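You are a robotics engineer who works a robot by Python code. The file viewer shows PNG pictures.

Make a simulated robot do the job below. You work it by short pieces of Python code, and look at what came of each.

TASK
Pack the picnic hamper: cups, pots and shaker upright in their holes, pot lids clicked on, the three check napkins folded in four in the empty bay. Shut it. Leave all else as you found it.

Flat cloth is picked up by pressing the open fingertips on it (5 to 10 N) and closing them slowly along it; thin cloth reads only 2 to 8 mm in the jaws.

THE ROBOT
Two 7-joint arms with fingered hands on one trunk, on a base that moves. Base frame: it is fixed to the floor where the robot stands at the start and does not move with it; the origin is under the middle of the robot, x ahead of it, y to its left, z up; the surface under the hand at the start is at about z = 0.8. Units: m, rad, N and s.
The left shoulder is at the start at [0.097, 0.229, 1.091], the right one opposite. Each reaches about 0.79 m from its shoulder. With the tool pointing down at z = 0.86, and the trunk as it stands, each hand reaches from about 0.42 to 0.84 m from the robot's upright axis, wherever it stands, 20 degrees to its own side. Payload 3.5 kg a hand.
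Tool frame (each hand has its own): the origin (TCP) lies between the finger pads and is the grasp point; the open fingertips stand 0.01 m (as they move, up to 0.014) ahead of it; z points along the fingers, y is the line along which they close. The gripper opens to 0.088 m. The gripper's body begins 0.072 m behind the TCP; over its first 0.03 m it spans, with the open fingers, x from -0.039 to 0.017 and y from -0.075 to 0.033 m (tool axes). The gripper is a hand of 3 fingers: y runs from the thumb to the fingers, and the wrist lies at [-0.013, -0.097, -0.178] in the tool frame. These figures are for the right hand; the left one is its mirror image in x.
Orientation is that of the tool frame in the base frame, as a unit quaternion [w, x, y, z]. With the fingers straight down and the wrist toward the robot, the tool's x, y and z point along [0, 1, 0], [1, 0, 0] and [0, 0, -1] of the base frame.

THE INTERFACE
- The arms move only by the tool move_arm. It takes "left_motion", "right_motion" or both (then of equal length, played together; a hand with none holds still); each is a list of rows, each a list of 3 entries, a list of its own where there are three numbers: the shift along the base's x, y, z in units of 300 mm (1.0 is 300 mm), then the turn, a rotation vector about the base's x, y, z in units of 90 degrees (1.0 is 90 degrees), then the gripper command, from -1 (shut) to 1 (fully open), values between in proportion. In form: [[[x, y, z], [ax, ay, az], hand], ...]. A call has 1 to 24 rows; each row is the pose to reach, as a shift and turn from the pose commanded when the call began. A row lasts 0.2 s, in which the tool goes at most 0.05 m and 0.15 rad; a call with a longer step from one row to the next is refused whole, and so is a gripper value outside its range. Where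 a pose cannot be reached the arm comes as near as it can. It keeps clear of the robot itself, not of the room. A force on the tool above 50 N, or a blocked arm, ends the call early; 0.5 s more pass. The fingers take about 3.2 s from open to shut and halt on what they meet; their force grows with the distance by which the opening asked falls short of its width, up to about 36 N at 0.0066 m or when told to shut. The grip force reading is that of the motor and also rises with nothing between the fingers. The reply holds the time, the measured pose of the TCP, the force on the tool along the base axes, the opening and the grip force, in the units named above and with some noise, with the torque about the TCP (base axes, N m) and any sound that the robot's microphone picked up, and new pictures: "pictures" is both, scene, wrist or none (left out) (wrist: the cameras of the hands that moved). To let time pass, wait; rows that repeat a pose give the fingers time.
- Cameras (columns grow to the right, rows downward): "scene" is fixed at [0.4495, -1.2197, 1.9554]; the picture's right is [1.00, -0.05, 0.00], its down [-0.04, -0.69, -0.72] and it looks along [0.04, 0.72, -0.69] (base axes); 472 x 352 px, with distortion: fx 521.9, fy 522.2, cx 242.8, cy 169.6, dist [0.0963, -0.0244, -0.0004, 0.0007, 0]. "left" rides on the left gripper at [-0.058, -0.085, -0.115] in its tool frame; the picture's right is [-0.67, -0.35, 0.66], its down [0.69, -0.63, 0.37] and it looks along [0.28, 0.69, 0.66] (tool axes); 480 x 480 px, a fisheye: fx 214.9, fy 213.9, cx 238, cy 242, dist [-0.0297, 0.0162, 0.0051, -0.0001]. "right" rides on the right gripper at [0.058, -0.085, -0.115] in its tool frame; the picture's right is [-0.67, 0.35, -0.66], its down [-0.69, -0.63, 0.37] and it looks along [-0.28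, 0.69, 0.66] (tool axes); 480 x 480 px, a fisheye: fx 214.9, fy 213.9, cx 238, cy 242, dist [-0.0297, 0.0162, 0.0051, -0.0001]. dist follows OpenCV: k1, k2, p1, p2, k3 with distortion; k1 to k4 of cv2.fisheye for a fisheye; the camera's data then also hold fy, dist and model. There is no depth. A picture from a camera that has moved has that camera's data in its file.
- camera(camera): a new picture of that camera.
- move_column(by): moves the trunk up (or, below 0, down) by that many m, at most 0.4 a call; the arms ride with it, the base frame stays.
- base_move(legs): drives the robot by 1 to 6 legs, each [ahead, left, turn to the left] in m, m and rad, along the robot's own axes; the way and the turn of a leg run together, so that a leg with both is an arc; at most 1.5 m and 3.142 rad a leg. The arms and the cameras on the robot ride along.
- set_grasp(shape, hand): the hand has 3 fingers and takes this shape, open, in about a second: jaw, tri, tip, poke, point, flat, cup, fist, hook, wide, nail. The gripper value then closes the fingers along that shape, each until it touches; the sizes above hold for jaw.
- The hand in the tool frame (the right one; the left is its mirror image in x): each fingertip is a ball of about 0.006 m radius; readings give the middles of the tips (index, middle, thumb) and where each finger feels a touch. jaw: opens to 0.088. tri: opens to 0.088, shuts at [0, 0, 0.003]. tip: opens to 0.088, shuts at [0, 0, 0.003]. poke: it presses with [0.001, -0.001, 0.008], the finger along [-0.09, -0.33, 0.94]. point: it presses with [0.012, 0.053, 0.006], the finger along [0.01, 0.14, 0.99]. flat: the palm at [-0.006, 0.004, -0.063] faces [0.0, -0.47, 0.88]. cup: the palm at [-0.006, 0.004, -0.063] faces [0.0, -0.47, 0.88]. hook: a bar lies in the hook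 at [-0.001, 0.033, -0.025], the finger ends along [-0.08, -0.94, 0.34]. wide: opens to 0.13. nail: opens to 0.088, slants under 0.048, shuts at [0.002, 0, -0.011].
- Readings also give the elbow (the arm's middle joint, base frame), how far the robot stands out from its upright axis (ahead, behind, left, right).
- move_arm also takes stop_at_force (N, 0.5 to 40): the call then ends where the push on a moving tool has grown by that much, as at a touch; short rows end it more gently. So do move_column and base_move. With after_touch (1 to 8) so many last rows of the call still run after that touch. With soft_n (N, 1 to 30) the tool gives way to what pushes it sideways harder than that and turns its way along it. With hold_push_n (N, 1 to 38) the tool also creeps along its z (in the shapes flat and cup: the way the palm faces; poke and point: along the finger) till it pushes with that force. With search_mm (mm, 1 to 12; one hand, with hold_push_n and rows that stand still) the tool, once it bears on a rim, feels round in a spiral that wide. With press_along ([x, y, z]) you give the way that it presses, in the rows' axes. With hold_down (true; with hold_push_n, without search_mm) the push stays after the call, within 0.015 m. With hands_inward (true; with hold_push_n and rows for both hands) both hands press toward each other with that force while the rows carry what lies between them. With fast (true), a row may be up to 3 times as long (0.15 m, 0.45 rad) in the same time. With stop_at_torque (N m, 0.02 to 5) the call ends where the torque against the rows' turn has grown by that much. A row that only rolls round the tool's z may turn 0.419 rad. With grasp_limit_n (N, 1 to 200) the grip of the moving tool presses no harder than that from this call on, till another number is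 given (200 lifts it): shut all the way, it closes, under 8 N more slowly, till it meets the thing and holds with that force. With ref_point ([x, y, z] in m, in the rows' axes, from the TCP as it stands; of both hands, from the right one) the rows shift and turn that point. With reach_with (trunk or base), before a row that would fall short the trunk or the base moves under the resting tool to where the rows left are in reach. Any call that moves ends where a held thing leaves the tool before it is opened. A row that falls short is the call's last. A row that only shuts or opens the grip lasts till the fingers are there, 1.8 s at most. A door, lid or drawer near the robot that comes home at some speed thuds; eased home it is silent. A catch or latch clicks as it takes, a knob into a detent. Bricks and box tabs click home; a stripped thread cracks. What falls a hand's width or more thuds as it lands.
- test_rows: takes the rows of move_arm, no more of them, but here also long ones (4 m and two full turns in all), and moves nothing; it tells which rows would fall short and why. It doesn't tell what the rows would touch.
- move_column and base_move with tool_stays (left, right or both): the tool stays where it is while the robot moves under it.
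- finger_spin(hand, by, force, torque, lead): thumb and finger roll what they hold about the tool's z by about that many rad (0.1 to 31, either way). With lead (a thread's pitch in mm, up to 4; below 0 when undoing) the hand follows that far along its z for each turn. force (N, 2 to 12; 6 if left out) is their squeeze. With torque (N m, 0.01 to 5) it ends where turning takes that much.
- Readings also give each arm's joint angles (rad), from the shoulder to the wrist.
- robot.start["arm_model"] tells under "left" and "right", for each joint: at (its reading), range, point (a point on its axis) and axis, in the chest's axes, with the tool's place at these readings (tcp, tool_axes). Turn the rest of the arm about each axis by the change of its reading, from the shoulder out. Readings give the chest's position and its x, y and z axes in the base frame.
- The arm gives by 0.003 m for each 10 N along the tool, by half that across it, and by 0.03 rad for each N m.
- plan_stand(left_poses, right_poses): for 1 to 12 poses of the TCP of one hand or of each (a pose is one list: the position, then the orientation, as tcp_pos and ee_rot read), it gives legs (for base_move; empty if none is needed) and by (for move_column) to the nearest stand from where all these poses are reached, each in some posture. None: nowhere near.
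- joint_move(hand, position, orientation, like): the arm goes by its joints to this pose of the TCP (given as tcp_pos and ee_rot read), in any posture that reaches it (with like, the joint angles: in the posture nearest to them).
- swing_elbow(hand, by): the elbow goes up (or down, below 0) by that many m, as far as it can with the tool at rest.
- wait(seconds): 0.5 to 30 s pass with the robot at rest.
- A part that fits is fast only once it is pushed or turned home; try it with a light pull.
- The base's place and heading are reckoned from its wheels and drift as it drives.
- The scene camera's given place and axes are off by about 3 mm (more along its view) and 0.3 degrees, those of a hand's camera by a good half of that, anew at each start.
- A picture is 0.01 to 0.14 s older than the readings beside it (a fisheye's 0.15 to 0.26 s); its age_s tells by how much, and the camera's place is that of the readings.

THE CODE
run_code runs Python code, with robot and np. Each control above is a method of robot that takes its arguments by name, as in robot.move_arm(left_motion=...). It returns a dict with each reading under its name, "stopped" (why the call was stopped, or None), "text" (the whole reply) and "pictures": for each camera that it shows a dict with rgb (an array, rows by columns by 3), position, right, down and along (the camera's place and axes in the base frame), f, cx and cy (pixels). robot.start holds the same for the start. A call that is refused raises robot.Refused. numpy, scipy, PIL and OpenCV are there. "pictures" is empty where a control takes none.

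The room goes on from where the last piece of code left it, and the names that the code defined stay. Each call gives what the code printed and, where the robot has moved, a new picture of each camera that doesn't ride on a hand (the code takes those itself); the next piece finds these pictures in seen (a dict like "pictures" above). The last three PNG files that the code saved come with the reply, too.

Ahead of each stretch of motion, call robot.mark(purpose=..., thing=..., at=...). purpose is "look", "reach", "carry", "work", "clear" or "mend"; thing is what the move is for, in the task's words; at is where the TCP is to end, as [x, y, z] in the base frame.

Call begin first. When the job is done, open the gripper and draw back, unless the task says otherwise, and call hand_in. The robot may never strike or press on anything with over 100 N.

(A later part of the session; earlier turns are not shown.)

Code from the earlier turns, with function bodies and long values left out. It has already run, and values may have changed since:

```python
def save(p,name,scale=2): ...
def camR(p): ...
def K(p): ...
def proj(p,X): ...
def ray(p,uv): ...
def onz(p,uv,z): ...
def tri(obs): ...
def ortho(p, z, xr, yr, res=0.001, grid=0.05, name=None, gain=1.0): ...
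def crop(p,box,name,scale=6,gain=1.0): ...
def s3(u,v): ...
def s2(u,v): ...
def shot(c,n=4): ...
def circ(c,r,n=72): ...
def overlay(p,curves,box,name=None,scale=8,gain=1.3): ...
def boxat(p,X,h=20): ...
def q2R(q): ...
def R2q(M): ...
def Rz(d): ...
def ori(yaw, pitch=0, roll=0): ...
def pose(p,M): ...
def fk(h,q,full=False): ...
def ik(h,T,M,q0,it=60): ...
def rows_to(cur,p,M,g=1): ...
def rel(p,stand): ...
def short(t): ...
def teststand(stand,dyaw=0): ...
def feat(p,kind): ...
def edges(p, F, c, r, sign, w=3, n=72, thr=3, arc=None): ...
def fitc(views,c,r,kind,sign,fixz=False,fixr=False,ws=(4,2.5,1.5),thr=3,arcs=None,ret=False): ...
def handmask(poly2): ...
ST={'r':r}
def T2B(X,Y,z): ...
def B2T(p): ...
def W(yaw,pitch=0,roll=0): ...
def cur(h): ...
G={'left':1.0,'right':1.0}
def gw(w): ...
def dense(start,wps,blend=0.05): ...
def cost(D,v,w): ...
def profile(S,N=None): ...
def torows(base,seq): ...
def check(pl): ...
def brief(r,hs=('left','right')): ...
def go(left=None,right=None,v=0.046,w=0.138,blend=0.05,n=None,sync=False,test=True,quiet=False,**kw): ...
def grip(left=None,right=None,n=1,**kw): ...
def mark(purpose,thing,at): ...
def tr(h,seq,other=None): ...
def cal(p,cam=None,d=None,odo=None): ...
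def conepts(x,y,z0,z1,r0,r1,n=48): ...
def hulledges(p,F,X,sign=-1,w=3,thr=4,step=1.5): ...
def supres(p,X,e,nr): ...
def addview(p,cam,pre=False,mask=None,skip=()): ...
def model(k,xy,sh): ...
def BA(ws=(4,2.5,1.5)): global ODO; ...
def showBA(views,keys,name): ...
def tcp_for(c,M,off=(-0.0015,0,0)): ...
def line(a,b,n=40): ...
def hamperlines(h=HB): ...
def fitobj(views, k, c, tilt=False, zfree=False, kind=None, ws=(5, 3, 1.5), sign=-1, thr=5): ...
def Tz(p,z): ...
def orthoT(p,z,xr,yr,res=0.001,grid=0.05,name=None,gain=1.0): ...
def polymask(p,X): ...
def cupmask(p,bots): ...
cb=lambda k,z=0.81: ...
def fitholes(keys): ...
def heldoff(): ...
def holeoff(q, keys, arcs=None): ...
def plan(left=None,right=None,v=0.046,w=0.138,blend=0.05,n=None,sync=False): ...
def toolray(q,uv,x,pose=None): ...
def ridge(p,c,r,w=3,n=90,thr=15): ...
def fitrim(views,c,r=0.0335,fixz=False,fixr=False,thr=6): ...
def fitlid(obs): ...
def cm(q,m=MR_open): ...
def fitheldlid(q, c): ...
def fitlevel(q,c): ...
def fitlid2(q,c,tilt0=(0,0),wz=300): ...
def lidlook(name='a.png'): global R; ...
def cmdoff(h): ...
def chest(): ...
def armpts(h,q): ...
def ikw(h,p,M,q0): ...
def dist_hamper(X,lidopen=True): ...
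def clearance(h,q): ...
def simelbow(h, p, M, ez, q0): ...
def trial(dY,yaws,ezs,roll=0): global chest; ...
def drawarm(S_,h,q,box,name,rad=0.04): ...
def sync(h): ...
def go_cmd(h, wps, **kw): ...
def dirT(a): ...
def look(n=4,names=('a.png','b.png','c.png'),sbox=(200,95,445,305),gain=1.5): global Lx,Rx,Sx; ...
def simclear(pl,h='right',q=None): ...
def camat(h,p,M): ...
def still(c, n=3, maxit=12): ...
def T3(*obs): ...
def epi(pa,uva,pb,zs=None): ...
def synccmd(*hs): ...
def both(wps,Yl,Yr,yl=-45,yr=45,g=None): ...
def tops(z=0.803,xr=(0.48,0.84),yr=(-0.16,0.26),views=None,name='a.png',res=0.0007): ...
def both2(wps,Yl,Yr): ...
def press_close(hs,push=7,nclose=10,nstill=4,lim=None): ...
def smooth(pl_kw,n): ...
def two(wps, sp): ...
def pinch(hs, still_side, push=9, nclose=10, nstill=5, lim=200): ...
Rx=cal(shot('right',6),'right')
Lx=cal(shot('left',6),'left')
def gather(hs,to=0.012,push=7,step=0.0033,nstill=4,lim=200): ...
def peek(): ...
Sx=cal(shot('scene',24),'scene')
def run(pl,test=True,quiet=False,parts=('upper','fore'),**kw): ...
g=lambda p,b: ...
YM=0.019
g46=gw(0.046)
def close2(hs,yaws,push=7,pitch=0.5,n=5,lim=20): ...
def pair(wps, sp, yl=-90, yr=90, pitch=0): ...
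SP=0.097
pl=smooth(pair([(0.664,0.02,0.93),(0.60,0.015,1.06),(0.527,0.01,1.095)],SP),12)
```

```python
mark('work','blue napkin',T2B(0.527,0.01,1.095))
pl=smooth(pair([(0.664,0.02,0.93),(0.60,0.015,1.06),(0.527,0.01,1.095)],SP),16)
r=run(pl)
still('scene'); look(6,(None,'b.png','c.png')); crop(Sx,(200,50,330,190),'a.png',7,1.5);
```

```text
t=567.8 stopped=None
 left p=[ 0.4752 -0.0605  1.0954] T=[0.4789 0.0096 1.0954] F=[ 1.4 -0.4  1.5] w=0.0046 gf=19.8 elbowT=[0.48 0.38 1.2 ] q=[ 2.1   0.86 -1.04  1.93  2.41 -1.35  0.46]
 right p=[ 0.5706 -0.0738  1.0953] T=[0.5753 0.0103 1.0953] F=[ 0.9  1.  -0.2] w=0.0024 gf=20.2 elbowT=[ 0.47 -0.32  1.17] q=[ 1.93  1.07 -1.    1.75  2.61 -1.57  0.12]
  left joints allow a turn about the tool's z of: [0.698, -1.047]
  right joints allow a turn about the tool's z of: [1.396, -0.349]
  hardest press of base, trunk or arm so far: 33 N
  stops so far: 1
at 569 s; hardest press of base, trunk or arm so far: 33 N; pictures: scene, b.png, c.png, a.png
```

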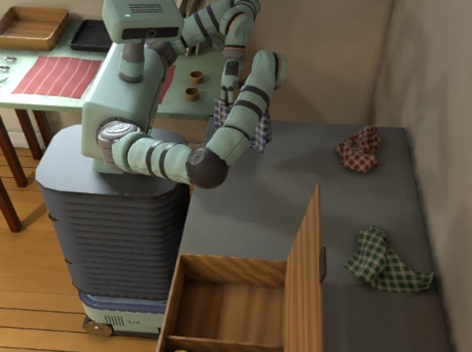

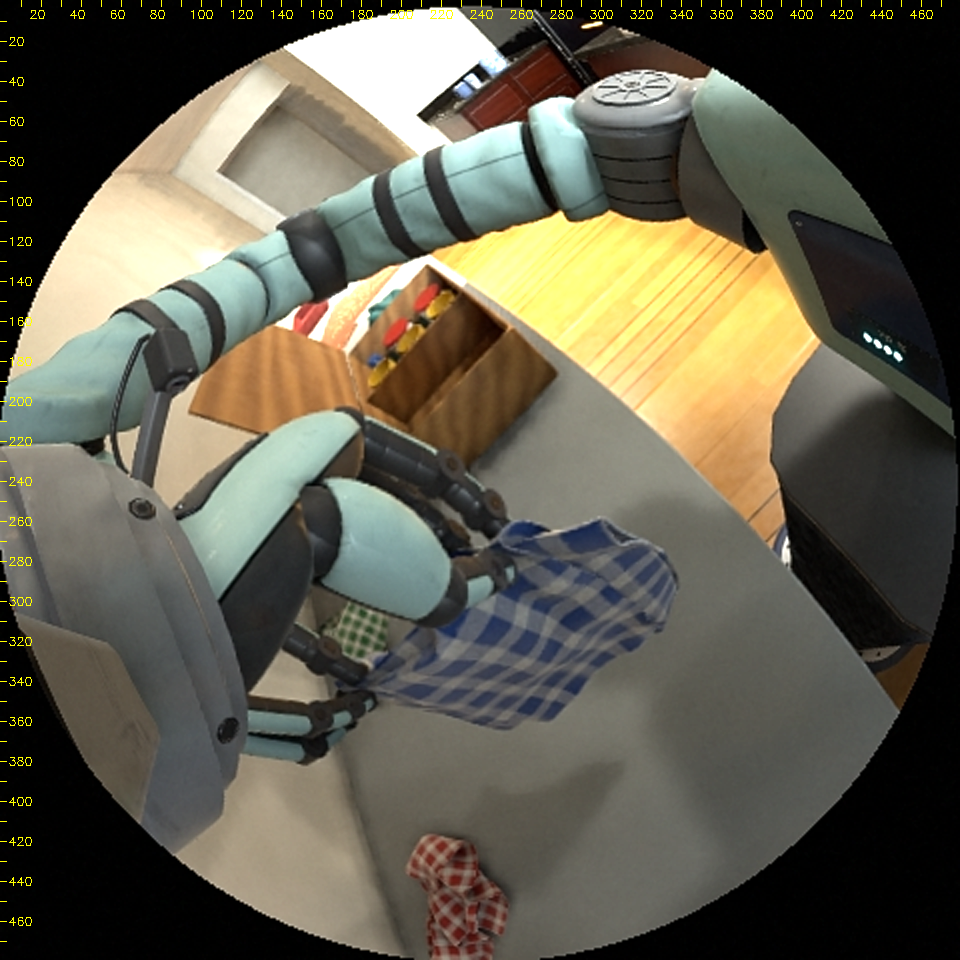

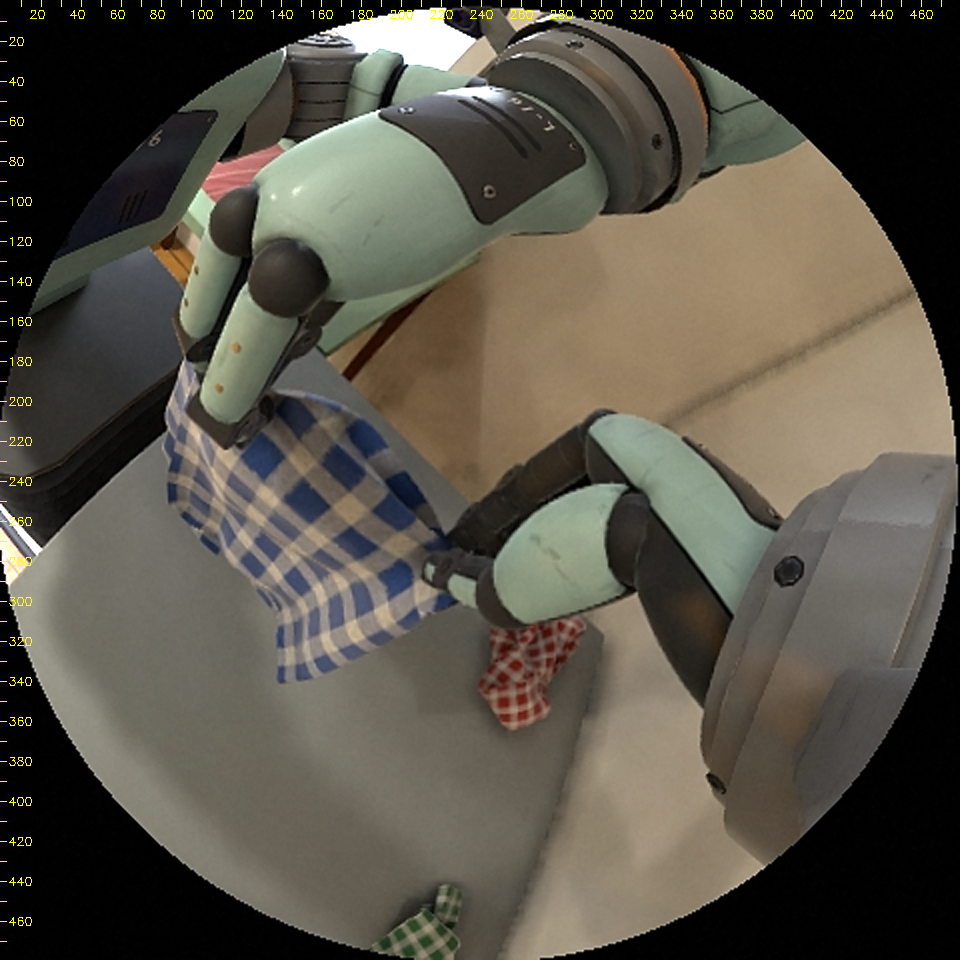

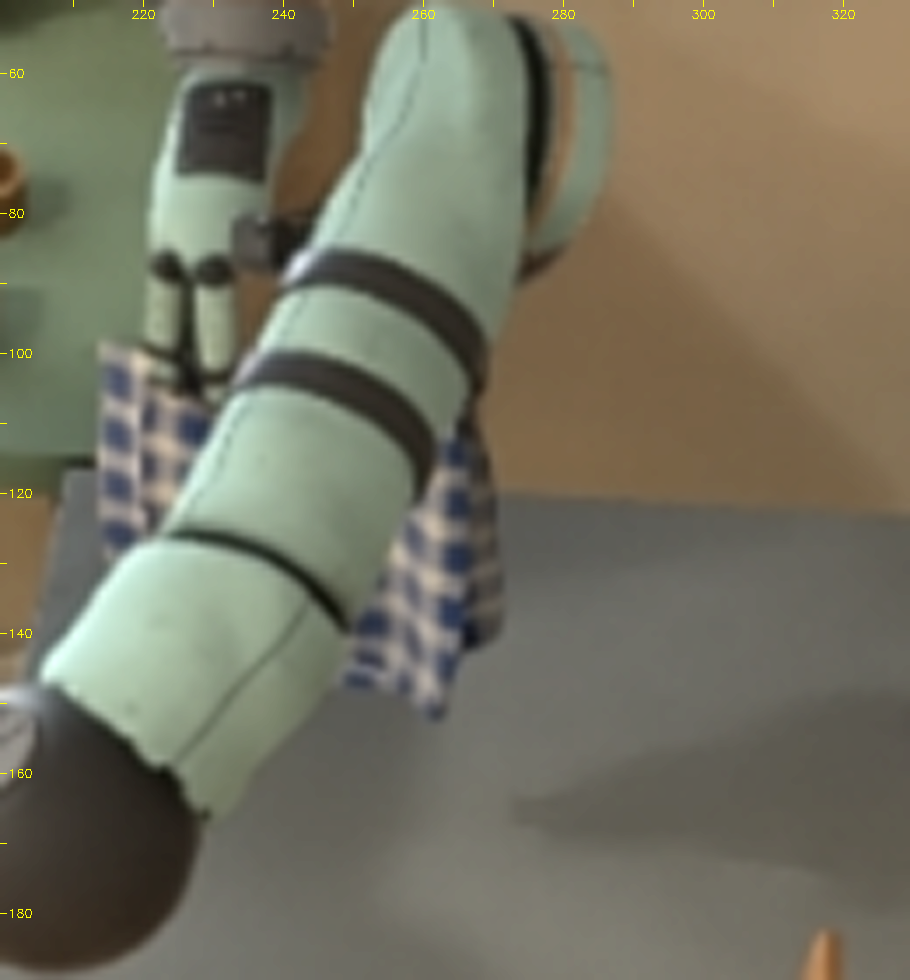

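```python
crop(Lx,(170,240,350,380),'b.png',6,1.6); crop(Rx,(70,170,250,350),'c.png',6,1.6)
print(T3((Sx,(262,152.5)),(Rx,(139,340.5))))
for uv in [(251,364),(277,359),(337,284),(330,313)]:
    print(uv,T3((Sx,(269,142)),(Lx,uv)),[B2T(onz(Lx,uv,z)).round(3) for z in (0.96,0.945)])
for uv in [(139,340.5),(136,306),(83,247),(81,225)]:
    print(uv,[B2T(onz(Rx,uv,z)).round(3) for z in (0.96,0.945)])
```

```text
(array([ 0.5765, -0.0414,  0.9652]), [0.0006, 0.0006])
(251, 364) (array([0.5972, 0.0224, 0.9538]), [0.0039, 0.0039]) [array([0.597, 0.025, 0.96 ]), array([0.608, 0.021, 0.945])]
(277, 359) (array([0.5841, 0.0352, 0.9318]), [0.0112, 0.0112]) [array([0.557, 0.039, 0.96 ]), array([0.565, 0.035, 0.945])]
(337, 284) (array([0.5172, 0.0083, 0.9544]), [0.0773, 0.0773]) [array([0.439, 0.006, 0.96 ]), array([0.441, 0.001, 0.945])]
(330, 313) (array([0.5339, 0.0279, 0.9293]), [0.0611, 0.0611]) [array([0.467, 0.029, 0.96 ]), array([0.47 , 0.025, 0.945])]
(139, 340.5) [array([ 0.577, -0.041,  0.96 ]), array([ 0.581, -0.039,  0.945])]
(136, 306) [array([ 0.552, -0.009,  0.96 ]), array([ 0.554, -0.005,  0.945])]
(83, 247) [array([ 0.458, -0.   ,  0.96 ]), array([0.454, 0.004, 0.945])]
(81, 225) [array([0.436, 0.017, 0.96 ]), array([0.431, 0.022, 0.945])]
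at 569 s; hardest press of base, trunk or arm so far: 33 N; pictures: b.png, c.png
```

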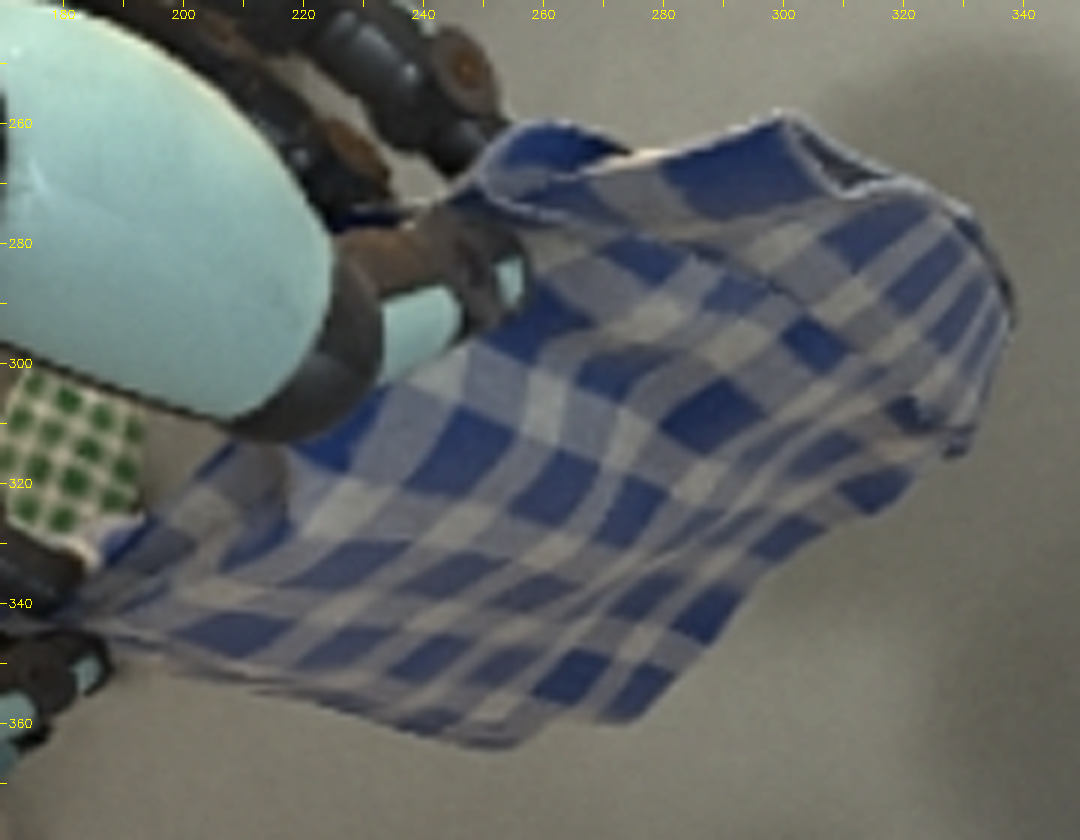

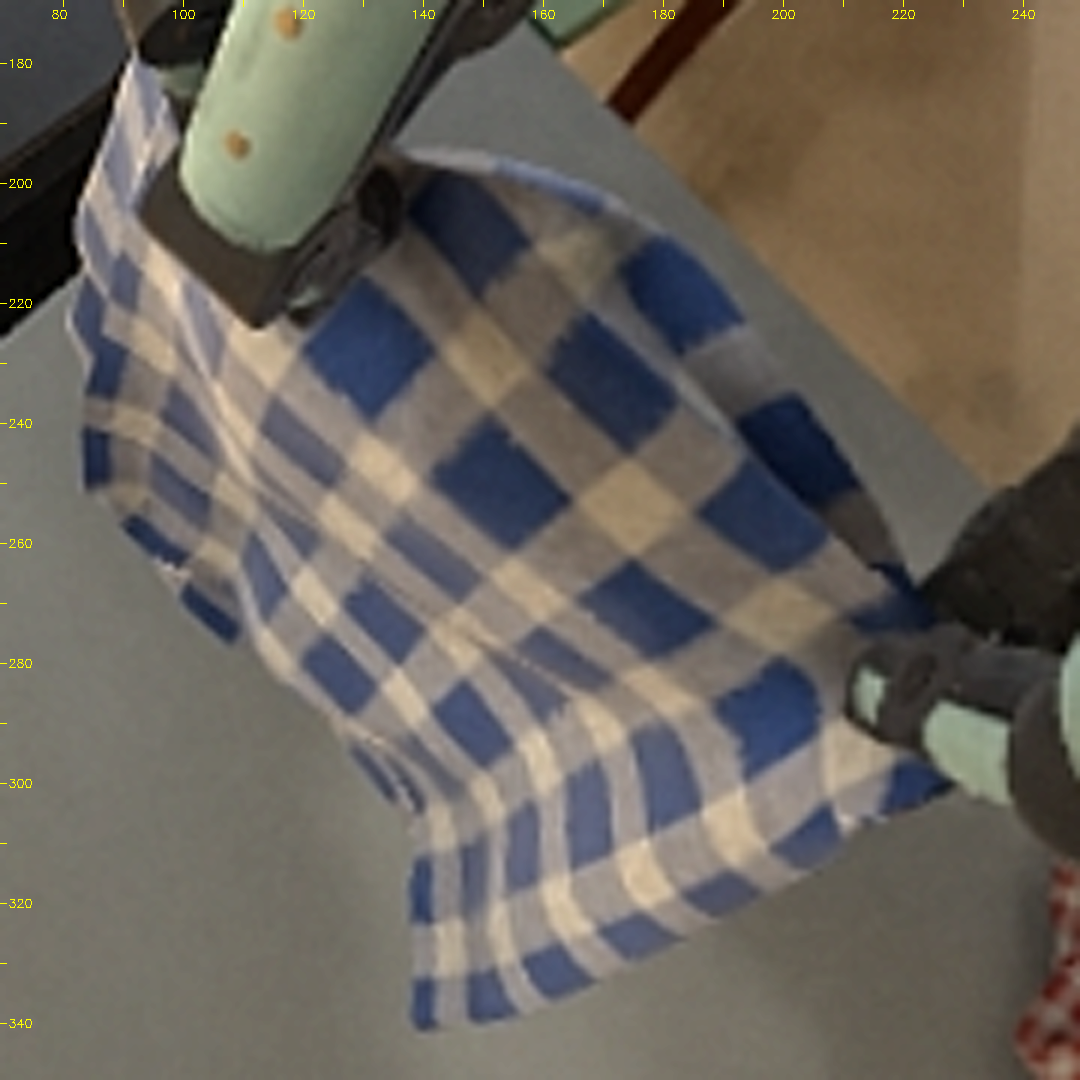

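```python
mark('carry','blue napkin',T2B(0.527,-0.42,1.095))
r=robot.base_move(legs=[[0,-0.43,0]]); ST['r']=r; brief(r); print(r['robot x, y, heading'] if 'robot x, y, heading' in r else [l for l in r['text'].split('\n') if l.startswith('robot x')])
still('scene'); look(6,(None,'b.png','c.png')); crop(Sx,(130,130,380,352),'a.png',4,1.4);
```

```text
t=571.5 stopped=None
 left p=[ 0.4193 -0.4786  1.0951] T=[ 0.4847 -0.4122  1.0951] F=[ 1.3 -0.4  1.6] w=0.0046 gf=19.9 elbowT=[ 0.48 -0.04  1.2 ] q=[ 2.1   0.86 -1.04  1.94  2.41 -1.35  0.46]
 right p=[ 0.5149 -0.4913  1.0953] T=[ 0.5811 -0.4108  1.0953] F=[-0.4 -0.1  0.5] w=0.0024 gf=20.4 elbowT=[ 0.48 -0.75  1.17] q=[ 1.93  1.07 -1.    1.74  2.61 -1.57  0.12]
  hardest press of base, trunk or arm so far: 33 N
  stops so far: 1
[0.0665, -0.3805, -0.13]
at 573 s; hardest press of base, trunk or arm so far: 33 N; pictures: scene, b.png, c.png, a.png
```

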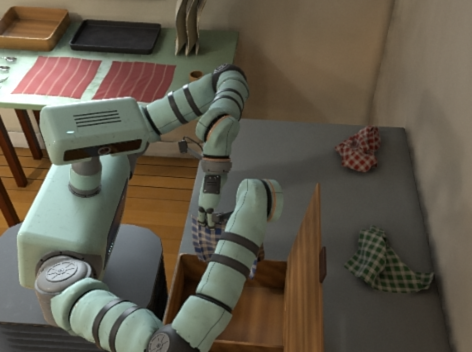

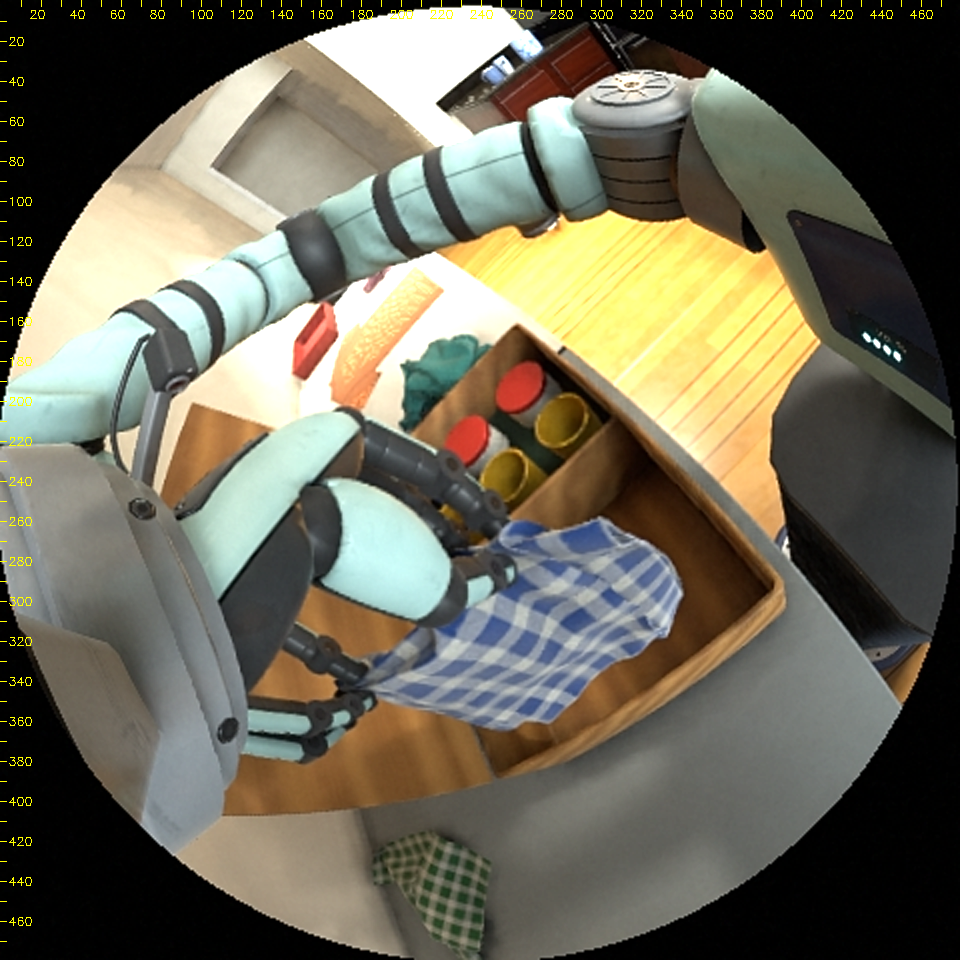

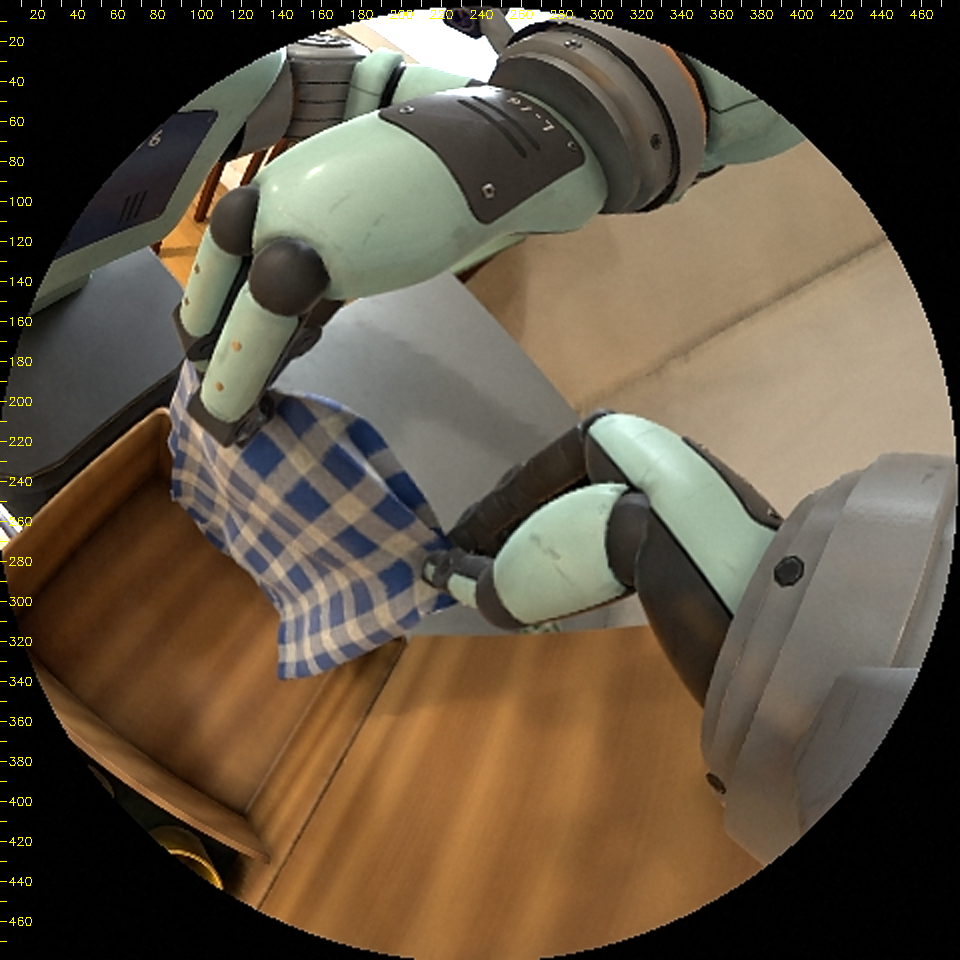

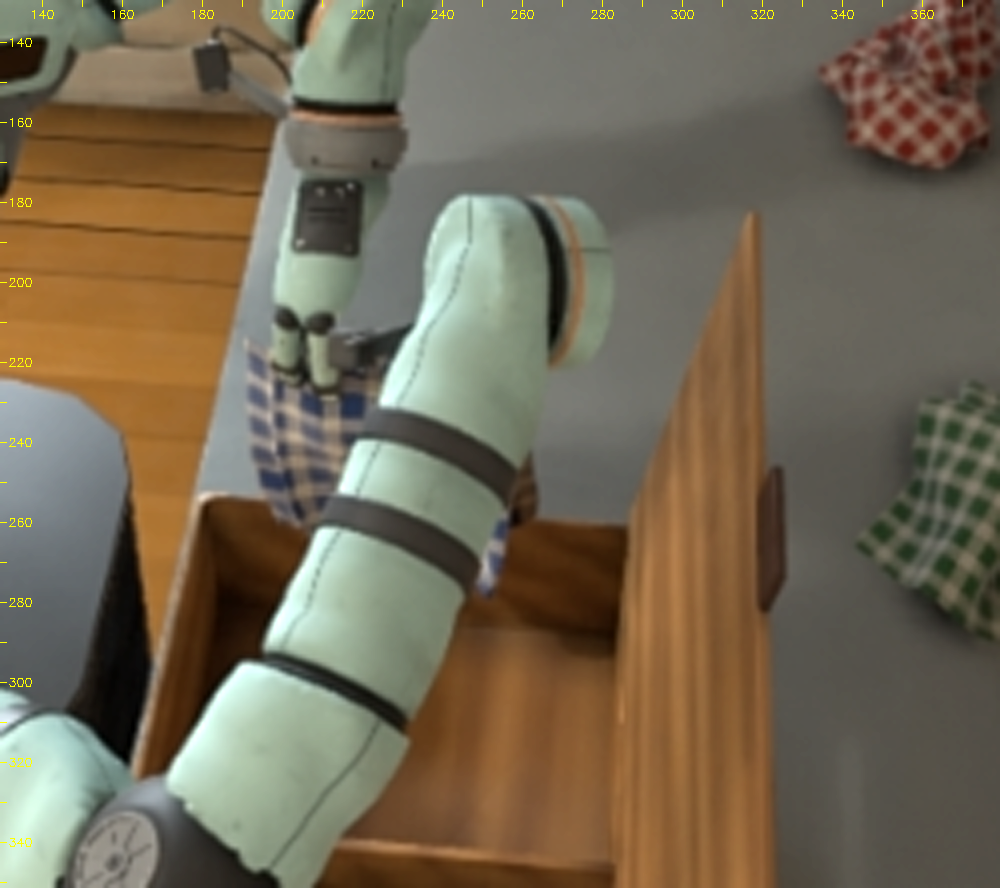

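```python
tops(0.918,(0.36,0.70),(-0.66,-0.32),name='a.png',res=0.0005)
```

```text
at 573 s; hardest press of base, trunk or arm so far: 33 N; pictures: a.png
```

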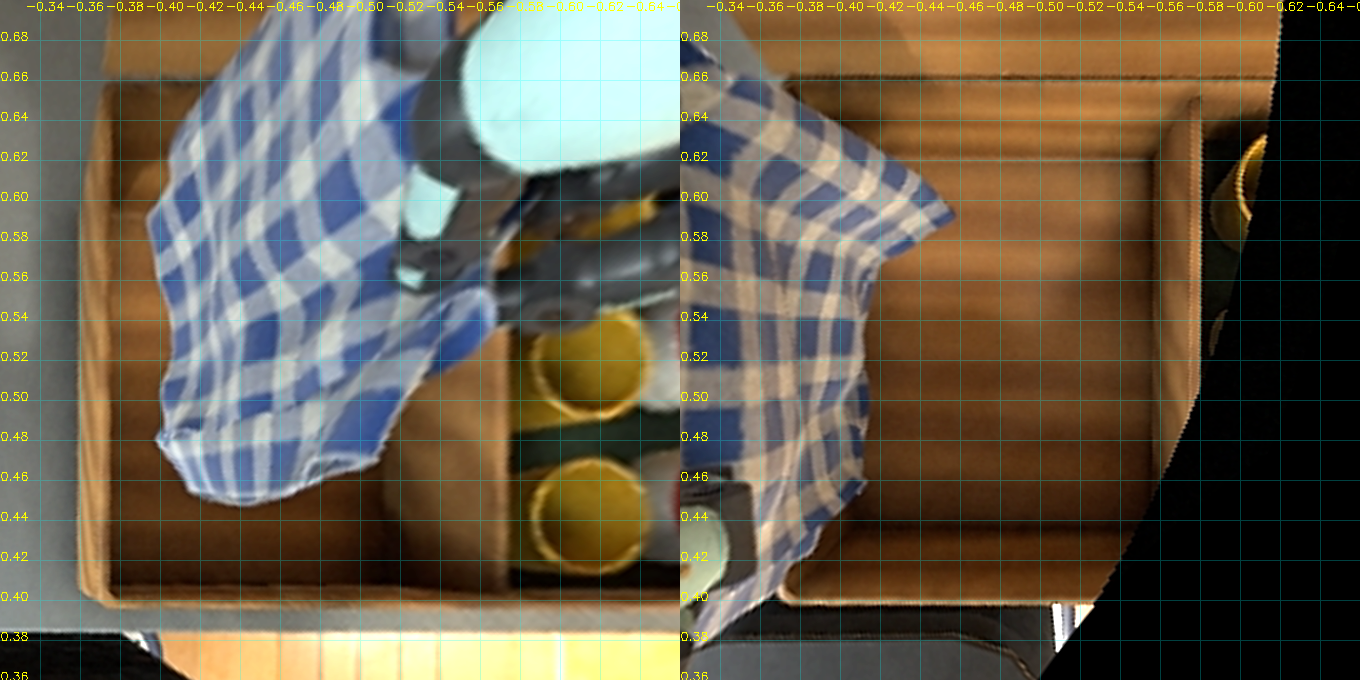

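```python
XM=0.535
mark('carry','blue napkin',T2B(XM,-0.44,0.87))
pl1=smooth(pair([(XM,-0.48,1.045),(XM,-0.52,1.0),(XM,-0.553,0.962),(XM,-0.552,0.947)],SP),12)
print(check(pl1))
r=run(pl1,quiet=True)
pl2=smooth(pair([(XM,-0.52,0.943),(XM,-0.48,0.925)],SP),7)
r=run(pl2)
still('right'); look(6,(None,None,None)); crop(Lx,(130,190,380,440),'b.png',4,1.6); crop(Rx,(20,170,270,420),'c.png',4,1.6)
tops(0.809,(0.38,0.68),(-0.62,-0.34),name='a.png',res=0.0004)
```

```text
[]
t=578.0 stopped=None
 left p=[ 0.4116 -0.5461  0.9251] T=[ 0.487  -0.4801  0.9251] F=[ 0.8 -0.2  0.7] w=0.0046 gf=19.6 elbowT=[ 0.52 -0.1   1.11] q=[ 1.87  0.6  -1.28  1.98  1.82 -1.07  0.53]
 right p=[ 0.5072 -0.5599  0.9249] T=[ 0.5836 -0.4798  0.9249] F=[-0.7  0.4  0.2] w=0.0024 gf=19.8 elbowT=[ 0.44 -0.82  1.08] q=[ 1.46  1.24 -0.99  2.    2.3  -1.28 -0.17]
  left joints allow a turn about the tool's z of: [1.396, -1.745]
  right joints allow a turn about the tool's z of: [1.396, -0.873]
  hardest press of base, trunk or arm so far: 33 N
  stops so far: 1
at 578 s; hardest press of base, trunk or arm so far: 33 N; pictures: scene, b.png, c.png, a.png
```

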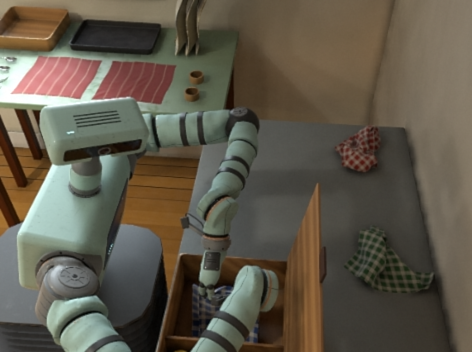

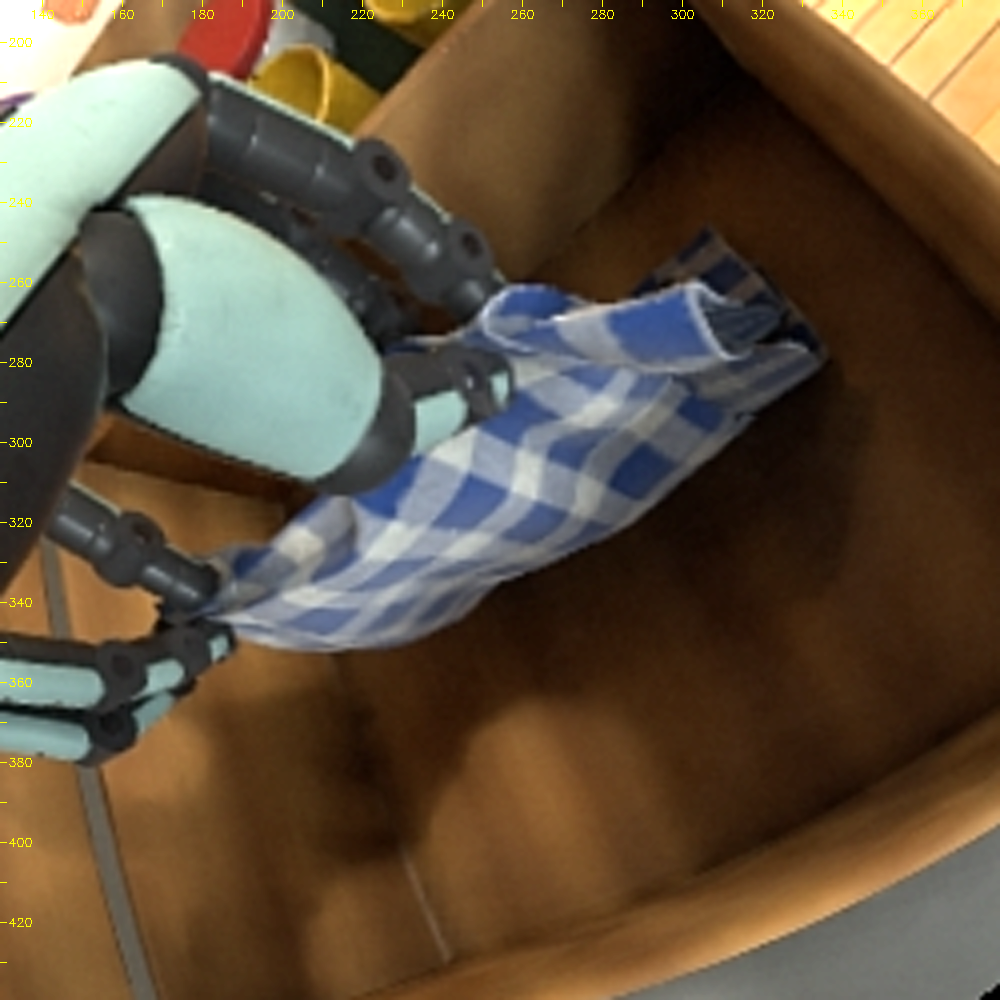

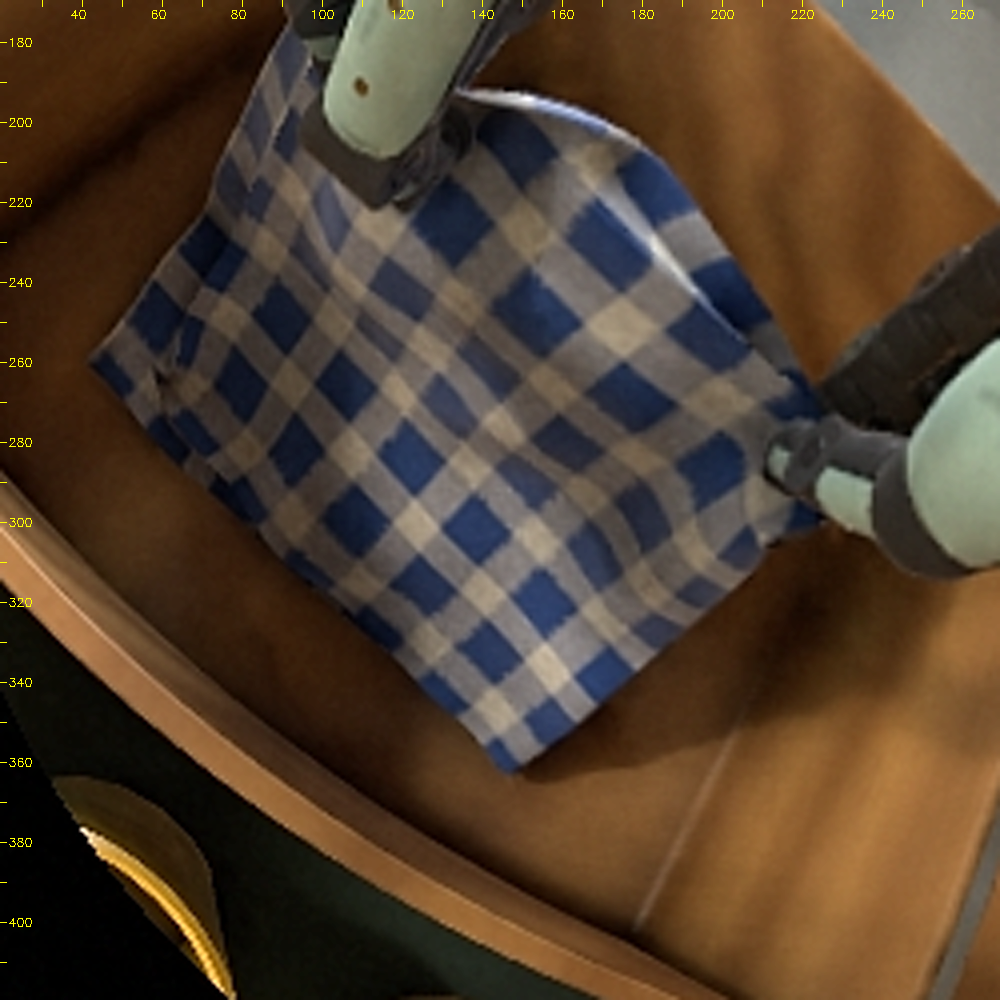

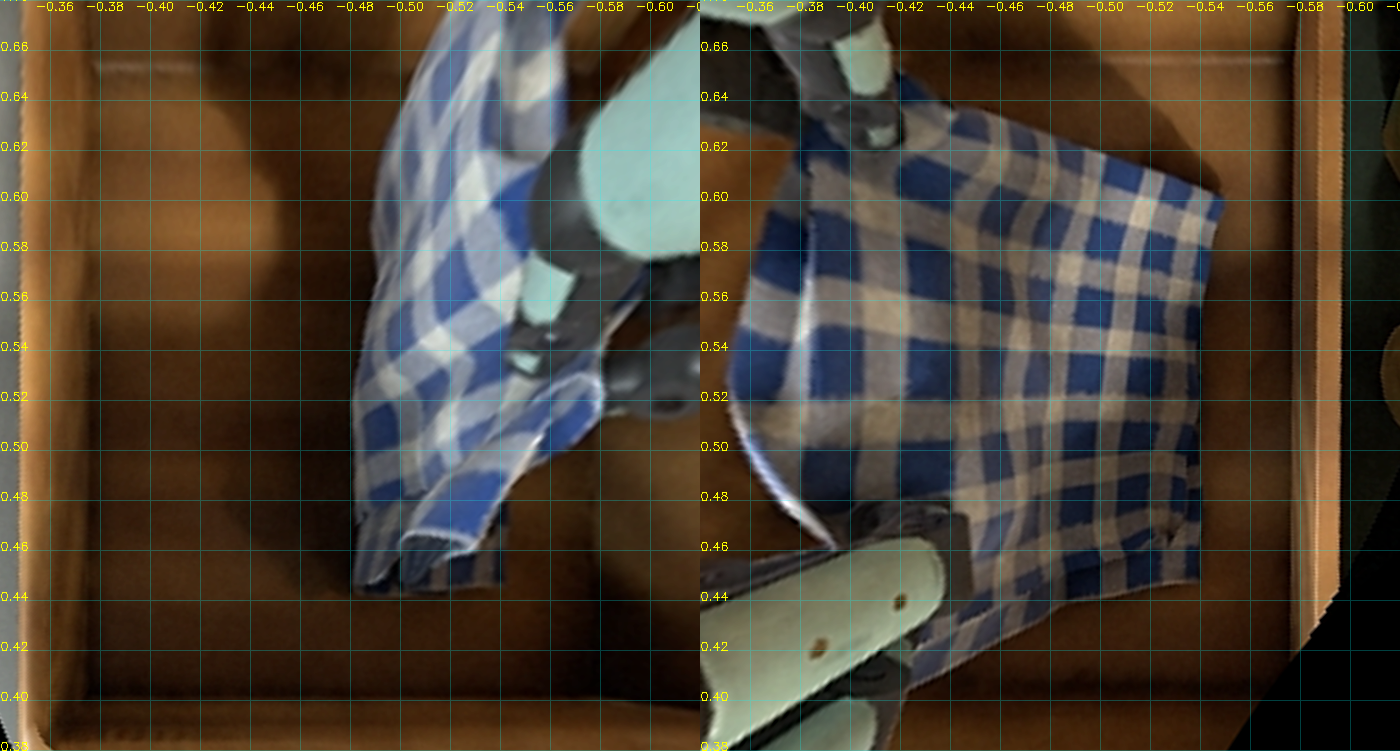

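```python
Lx=cal(shot('left',12),'left'); crop(Lx,(270,230,350,310),'b.png',12,2.6); crop(Rx,(30,190,120,290),'c.png',10,2.6);
```

```text
at 578 s; hardest press of base, trunk or arm so far: 33 N; pictures: b.png, c.png
```

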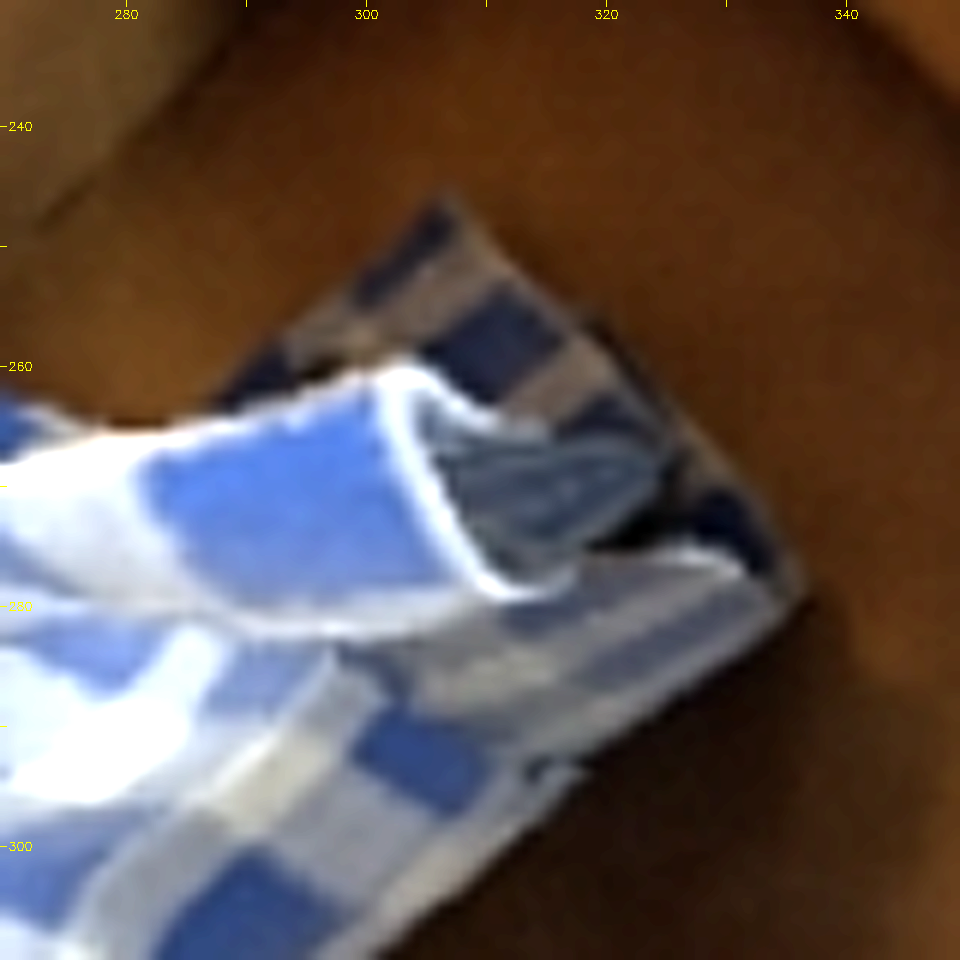

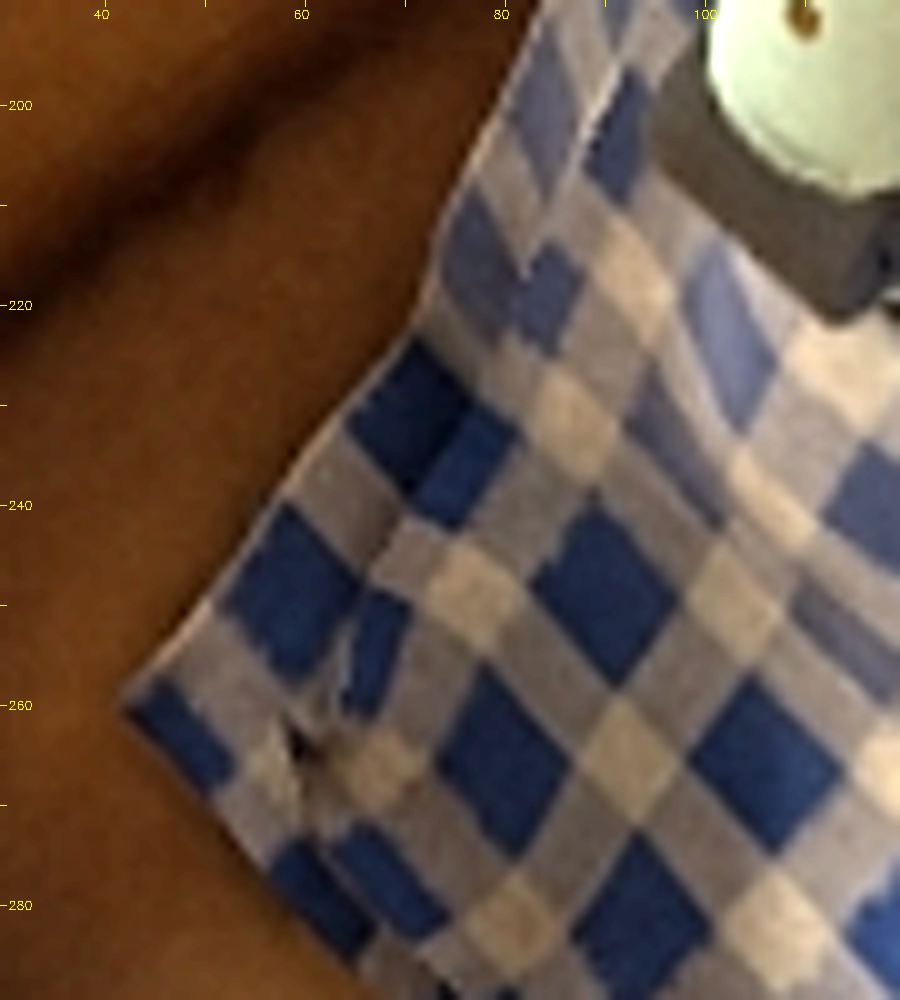

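```python
mark('carry','blue napkin',T2B(XM,-0.434,0.866))
pl=smooth(pair([(XM,-0.455,0.897),(XM,-0.434,0.866)],SP),7)
r=run(pl,stop_at_force=10)
if not r['stopped']:
    mark('clear','blue napkin',T2B(XM,-0.434,0.866))
    grip(left=gw(0.022),right=gw(0.022),grasp_limit_n=200)
still('right'); look(6,(None,None,None)); crop(Lx,(130,190,380,440),'b.png',4,1.8); crop(Rx,(20,170,270,420),'c.png',4,1.8)
tops(0.811,(0.38,0.68),(-0.62,-0.34),name='a.png',res=0.0004)
```

```text
Traceback (most recent call last):
  File "code176", line 4, in <module>
    r=run(pl,stop_at_force=10)
  File "code158", line 11, in run
    if worst[0]<0.03: raise RuntimeError(f'{h} {worst} too near the hamper')
                      ^^^^^^^^^^^^^^^^^^^^^^^^^^^^^^^^^^^^^^^^^^^^^^^^^^^^^^
RuntimeError: right (0.028, 'fore') too near the hamper
at 578 s; hardest press of base, trunk or arm so far: 33 N; pictures: none, as the robot has not moved
```

```python
q=np.array(ST['r']['right_joint angles']); print(clearance('right',q))
for p_,M_,_ in pl['right']: q,e=ikw('right',p_,M_,q)
print(clearance('right',q)); print([B2T(x).round(3) for x in armpts('right',q)[0]])
```

```text
{'upper': (0.105, 0.188), 'fore': (0.108, 0.042), 'wrist': (0.072, 0.036), 'cam': (0.102, 0.13), 'palm': (0.046, 0.056), 'fing': (-0.014, 0.053), 'thumb': (-0.005, 0.061)}
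{'upper': (0.069, 0.155), 'fore': (0.069, 0.028), 'wrist': (0.011, 0.022), 'cam': (0.041, 0.117), 'palm': (-0.015, 0.043), 'fing': (-0.018, 0.056), 'thumb': (-0.012, 0.059)}
[array([ 0.207, -0.538,  1.056]), array([ 0.23 , -0.6  ,  1.066]), array([ 0.295, -0.662,  1.058]), array([ 0.467, -0.787,  1.039]), array([ 0.526, -0.712,  1.039]), array([ 0.596, -0.531,  1.044]), array([ 0.596, -0.498,  1.   ])]
at 578 s; hardest press of base, trunk or arm so far: 33 N; pictures: none, as the robot has not moved
```

```python
XM=0.53
mark('carry','blue napkin',T2B(XM,-0.434,0.866))
pl=smooth(pair([(0.532,-0.455,0.897),(XM,-0.434,0.866)],SP),7)
r=run(pl,parts=('upper',),stop_at_force=10)
if not r['stopped']:
    mark('clear','blue napkin',T2B(XM,-0.434,0.866))
    grip(left=gw(0.022),right=gw(0.022),grasp_limit_n=200)
still('right'); look(6,(None,None,None)); crop(Lx,(130,190,380,440),'b.png',4,1.8); crop(Rx,(20,170,270,420),'c.png',4,1.8)
tops(0.811,(0.38,0.68),(-0.62,-0.34),name='a.png',res=0.0004)
```

```text
t=581.8 stopped=None
 left p=[ 0.4129 -0.4991  0.8662] T=[ 0.4814 -0.4334  0.8662] F=[1.2 1.5 2.2] w=0.0046 gf=20.1 elbowT=[ 0.51 -0.05  1.07] q=[ 1.7   0.71 -1.34  2.12  1.64 -1.01  0.51]
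 right p=[ 0.5093 -0.5136  0.8665] T=[ 0.5789 -0.4337  0.8665] F=[-1.8 -0.7  0.8] w=0.0024 gf=19.8 elbowT=[ 0.46 -0.79  1.04] q=[ 1.4   1.08 -1.06  2.    2.04 -1.17 -0.09]
  left joints allow a turn about the tool's z of: [1.396, -1.745]
  right joints allow a turn about the tool's z of: [1.396, -1.222]
  hardest press of base, trunk or arm so far: 33 N
  stops so far: 1
t=583.0 stopped=None
 left p=[ 0.4126 -0.4991  0.8663] T=[ 0.4811 -0.4335  0.8663] F=[-0.6  1.7  2.3] w=0.0227 gf=0.0 elbowT=[ 0.51 -0.05  1.07] q=[ 1.7   0.71 -1.34  2.12  1.64 -1.01  0.51]
 right p=[ 0.5094 -0.5134  0.8663] T=[ 0.5789 -0.4335  0.8663] F=[-0.1 -1.   0.7] w=0.0227 gf=0.1 elbowT=[ 0.46 -0.79  1.04] q=[ 1.4   1.08 -1.06  2.    2.04 -1.17 -0.09]
  left_mean force: [0.01, 1.67, 2.26]
  right_mean force: [-0.74, -0.92, 0.77]
  left joints allow a turn about the tool's z of: [1.396, -1.745]
  right joints allow a turn about the tool's z of: [1.396, -1.222]
  hardest press of base, trunk or arm so far: 33 N
  stops so far: 1
at 583 s; hardest press of base, trunk or arm so far: 33 N; pictures: scene, b.png, c.png, a.png
```

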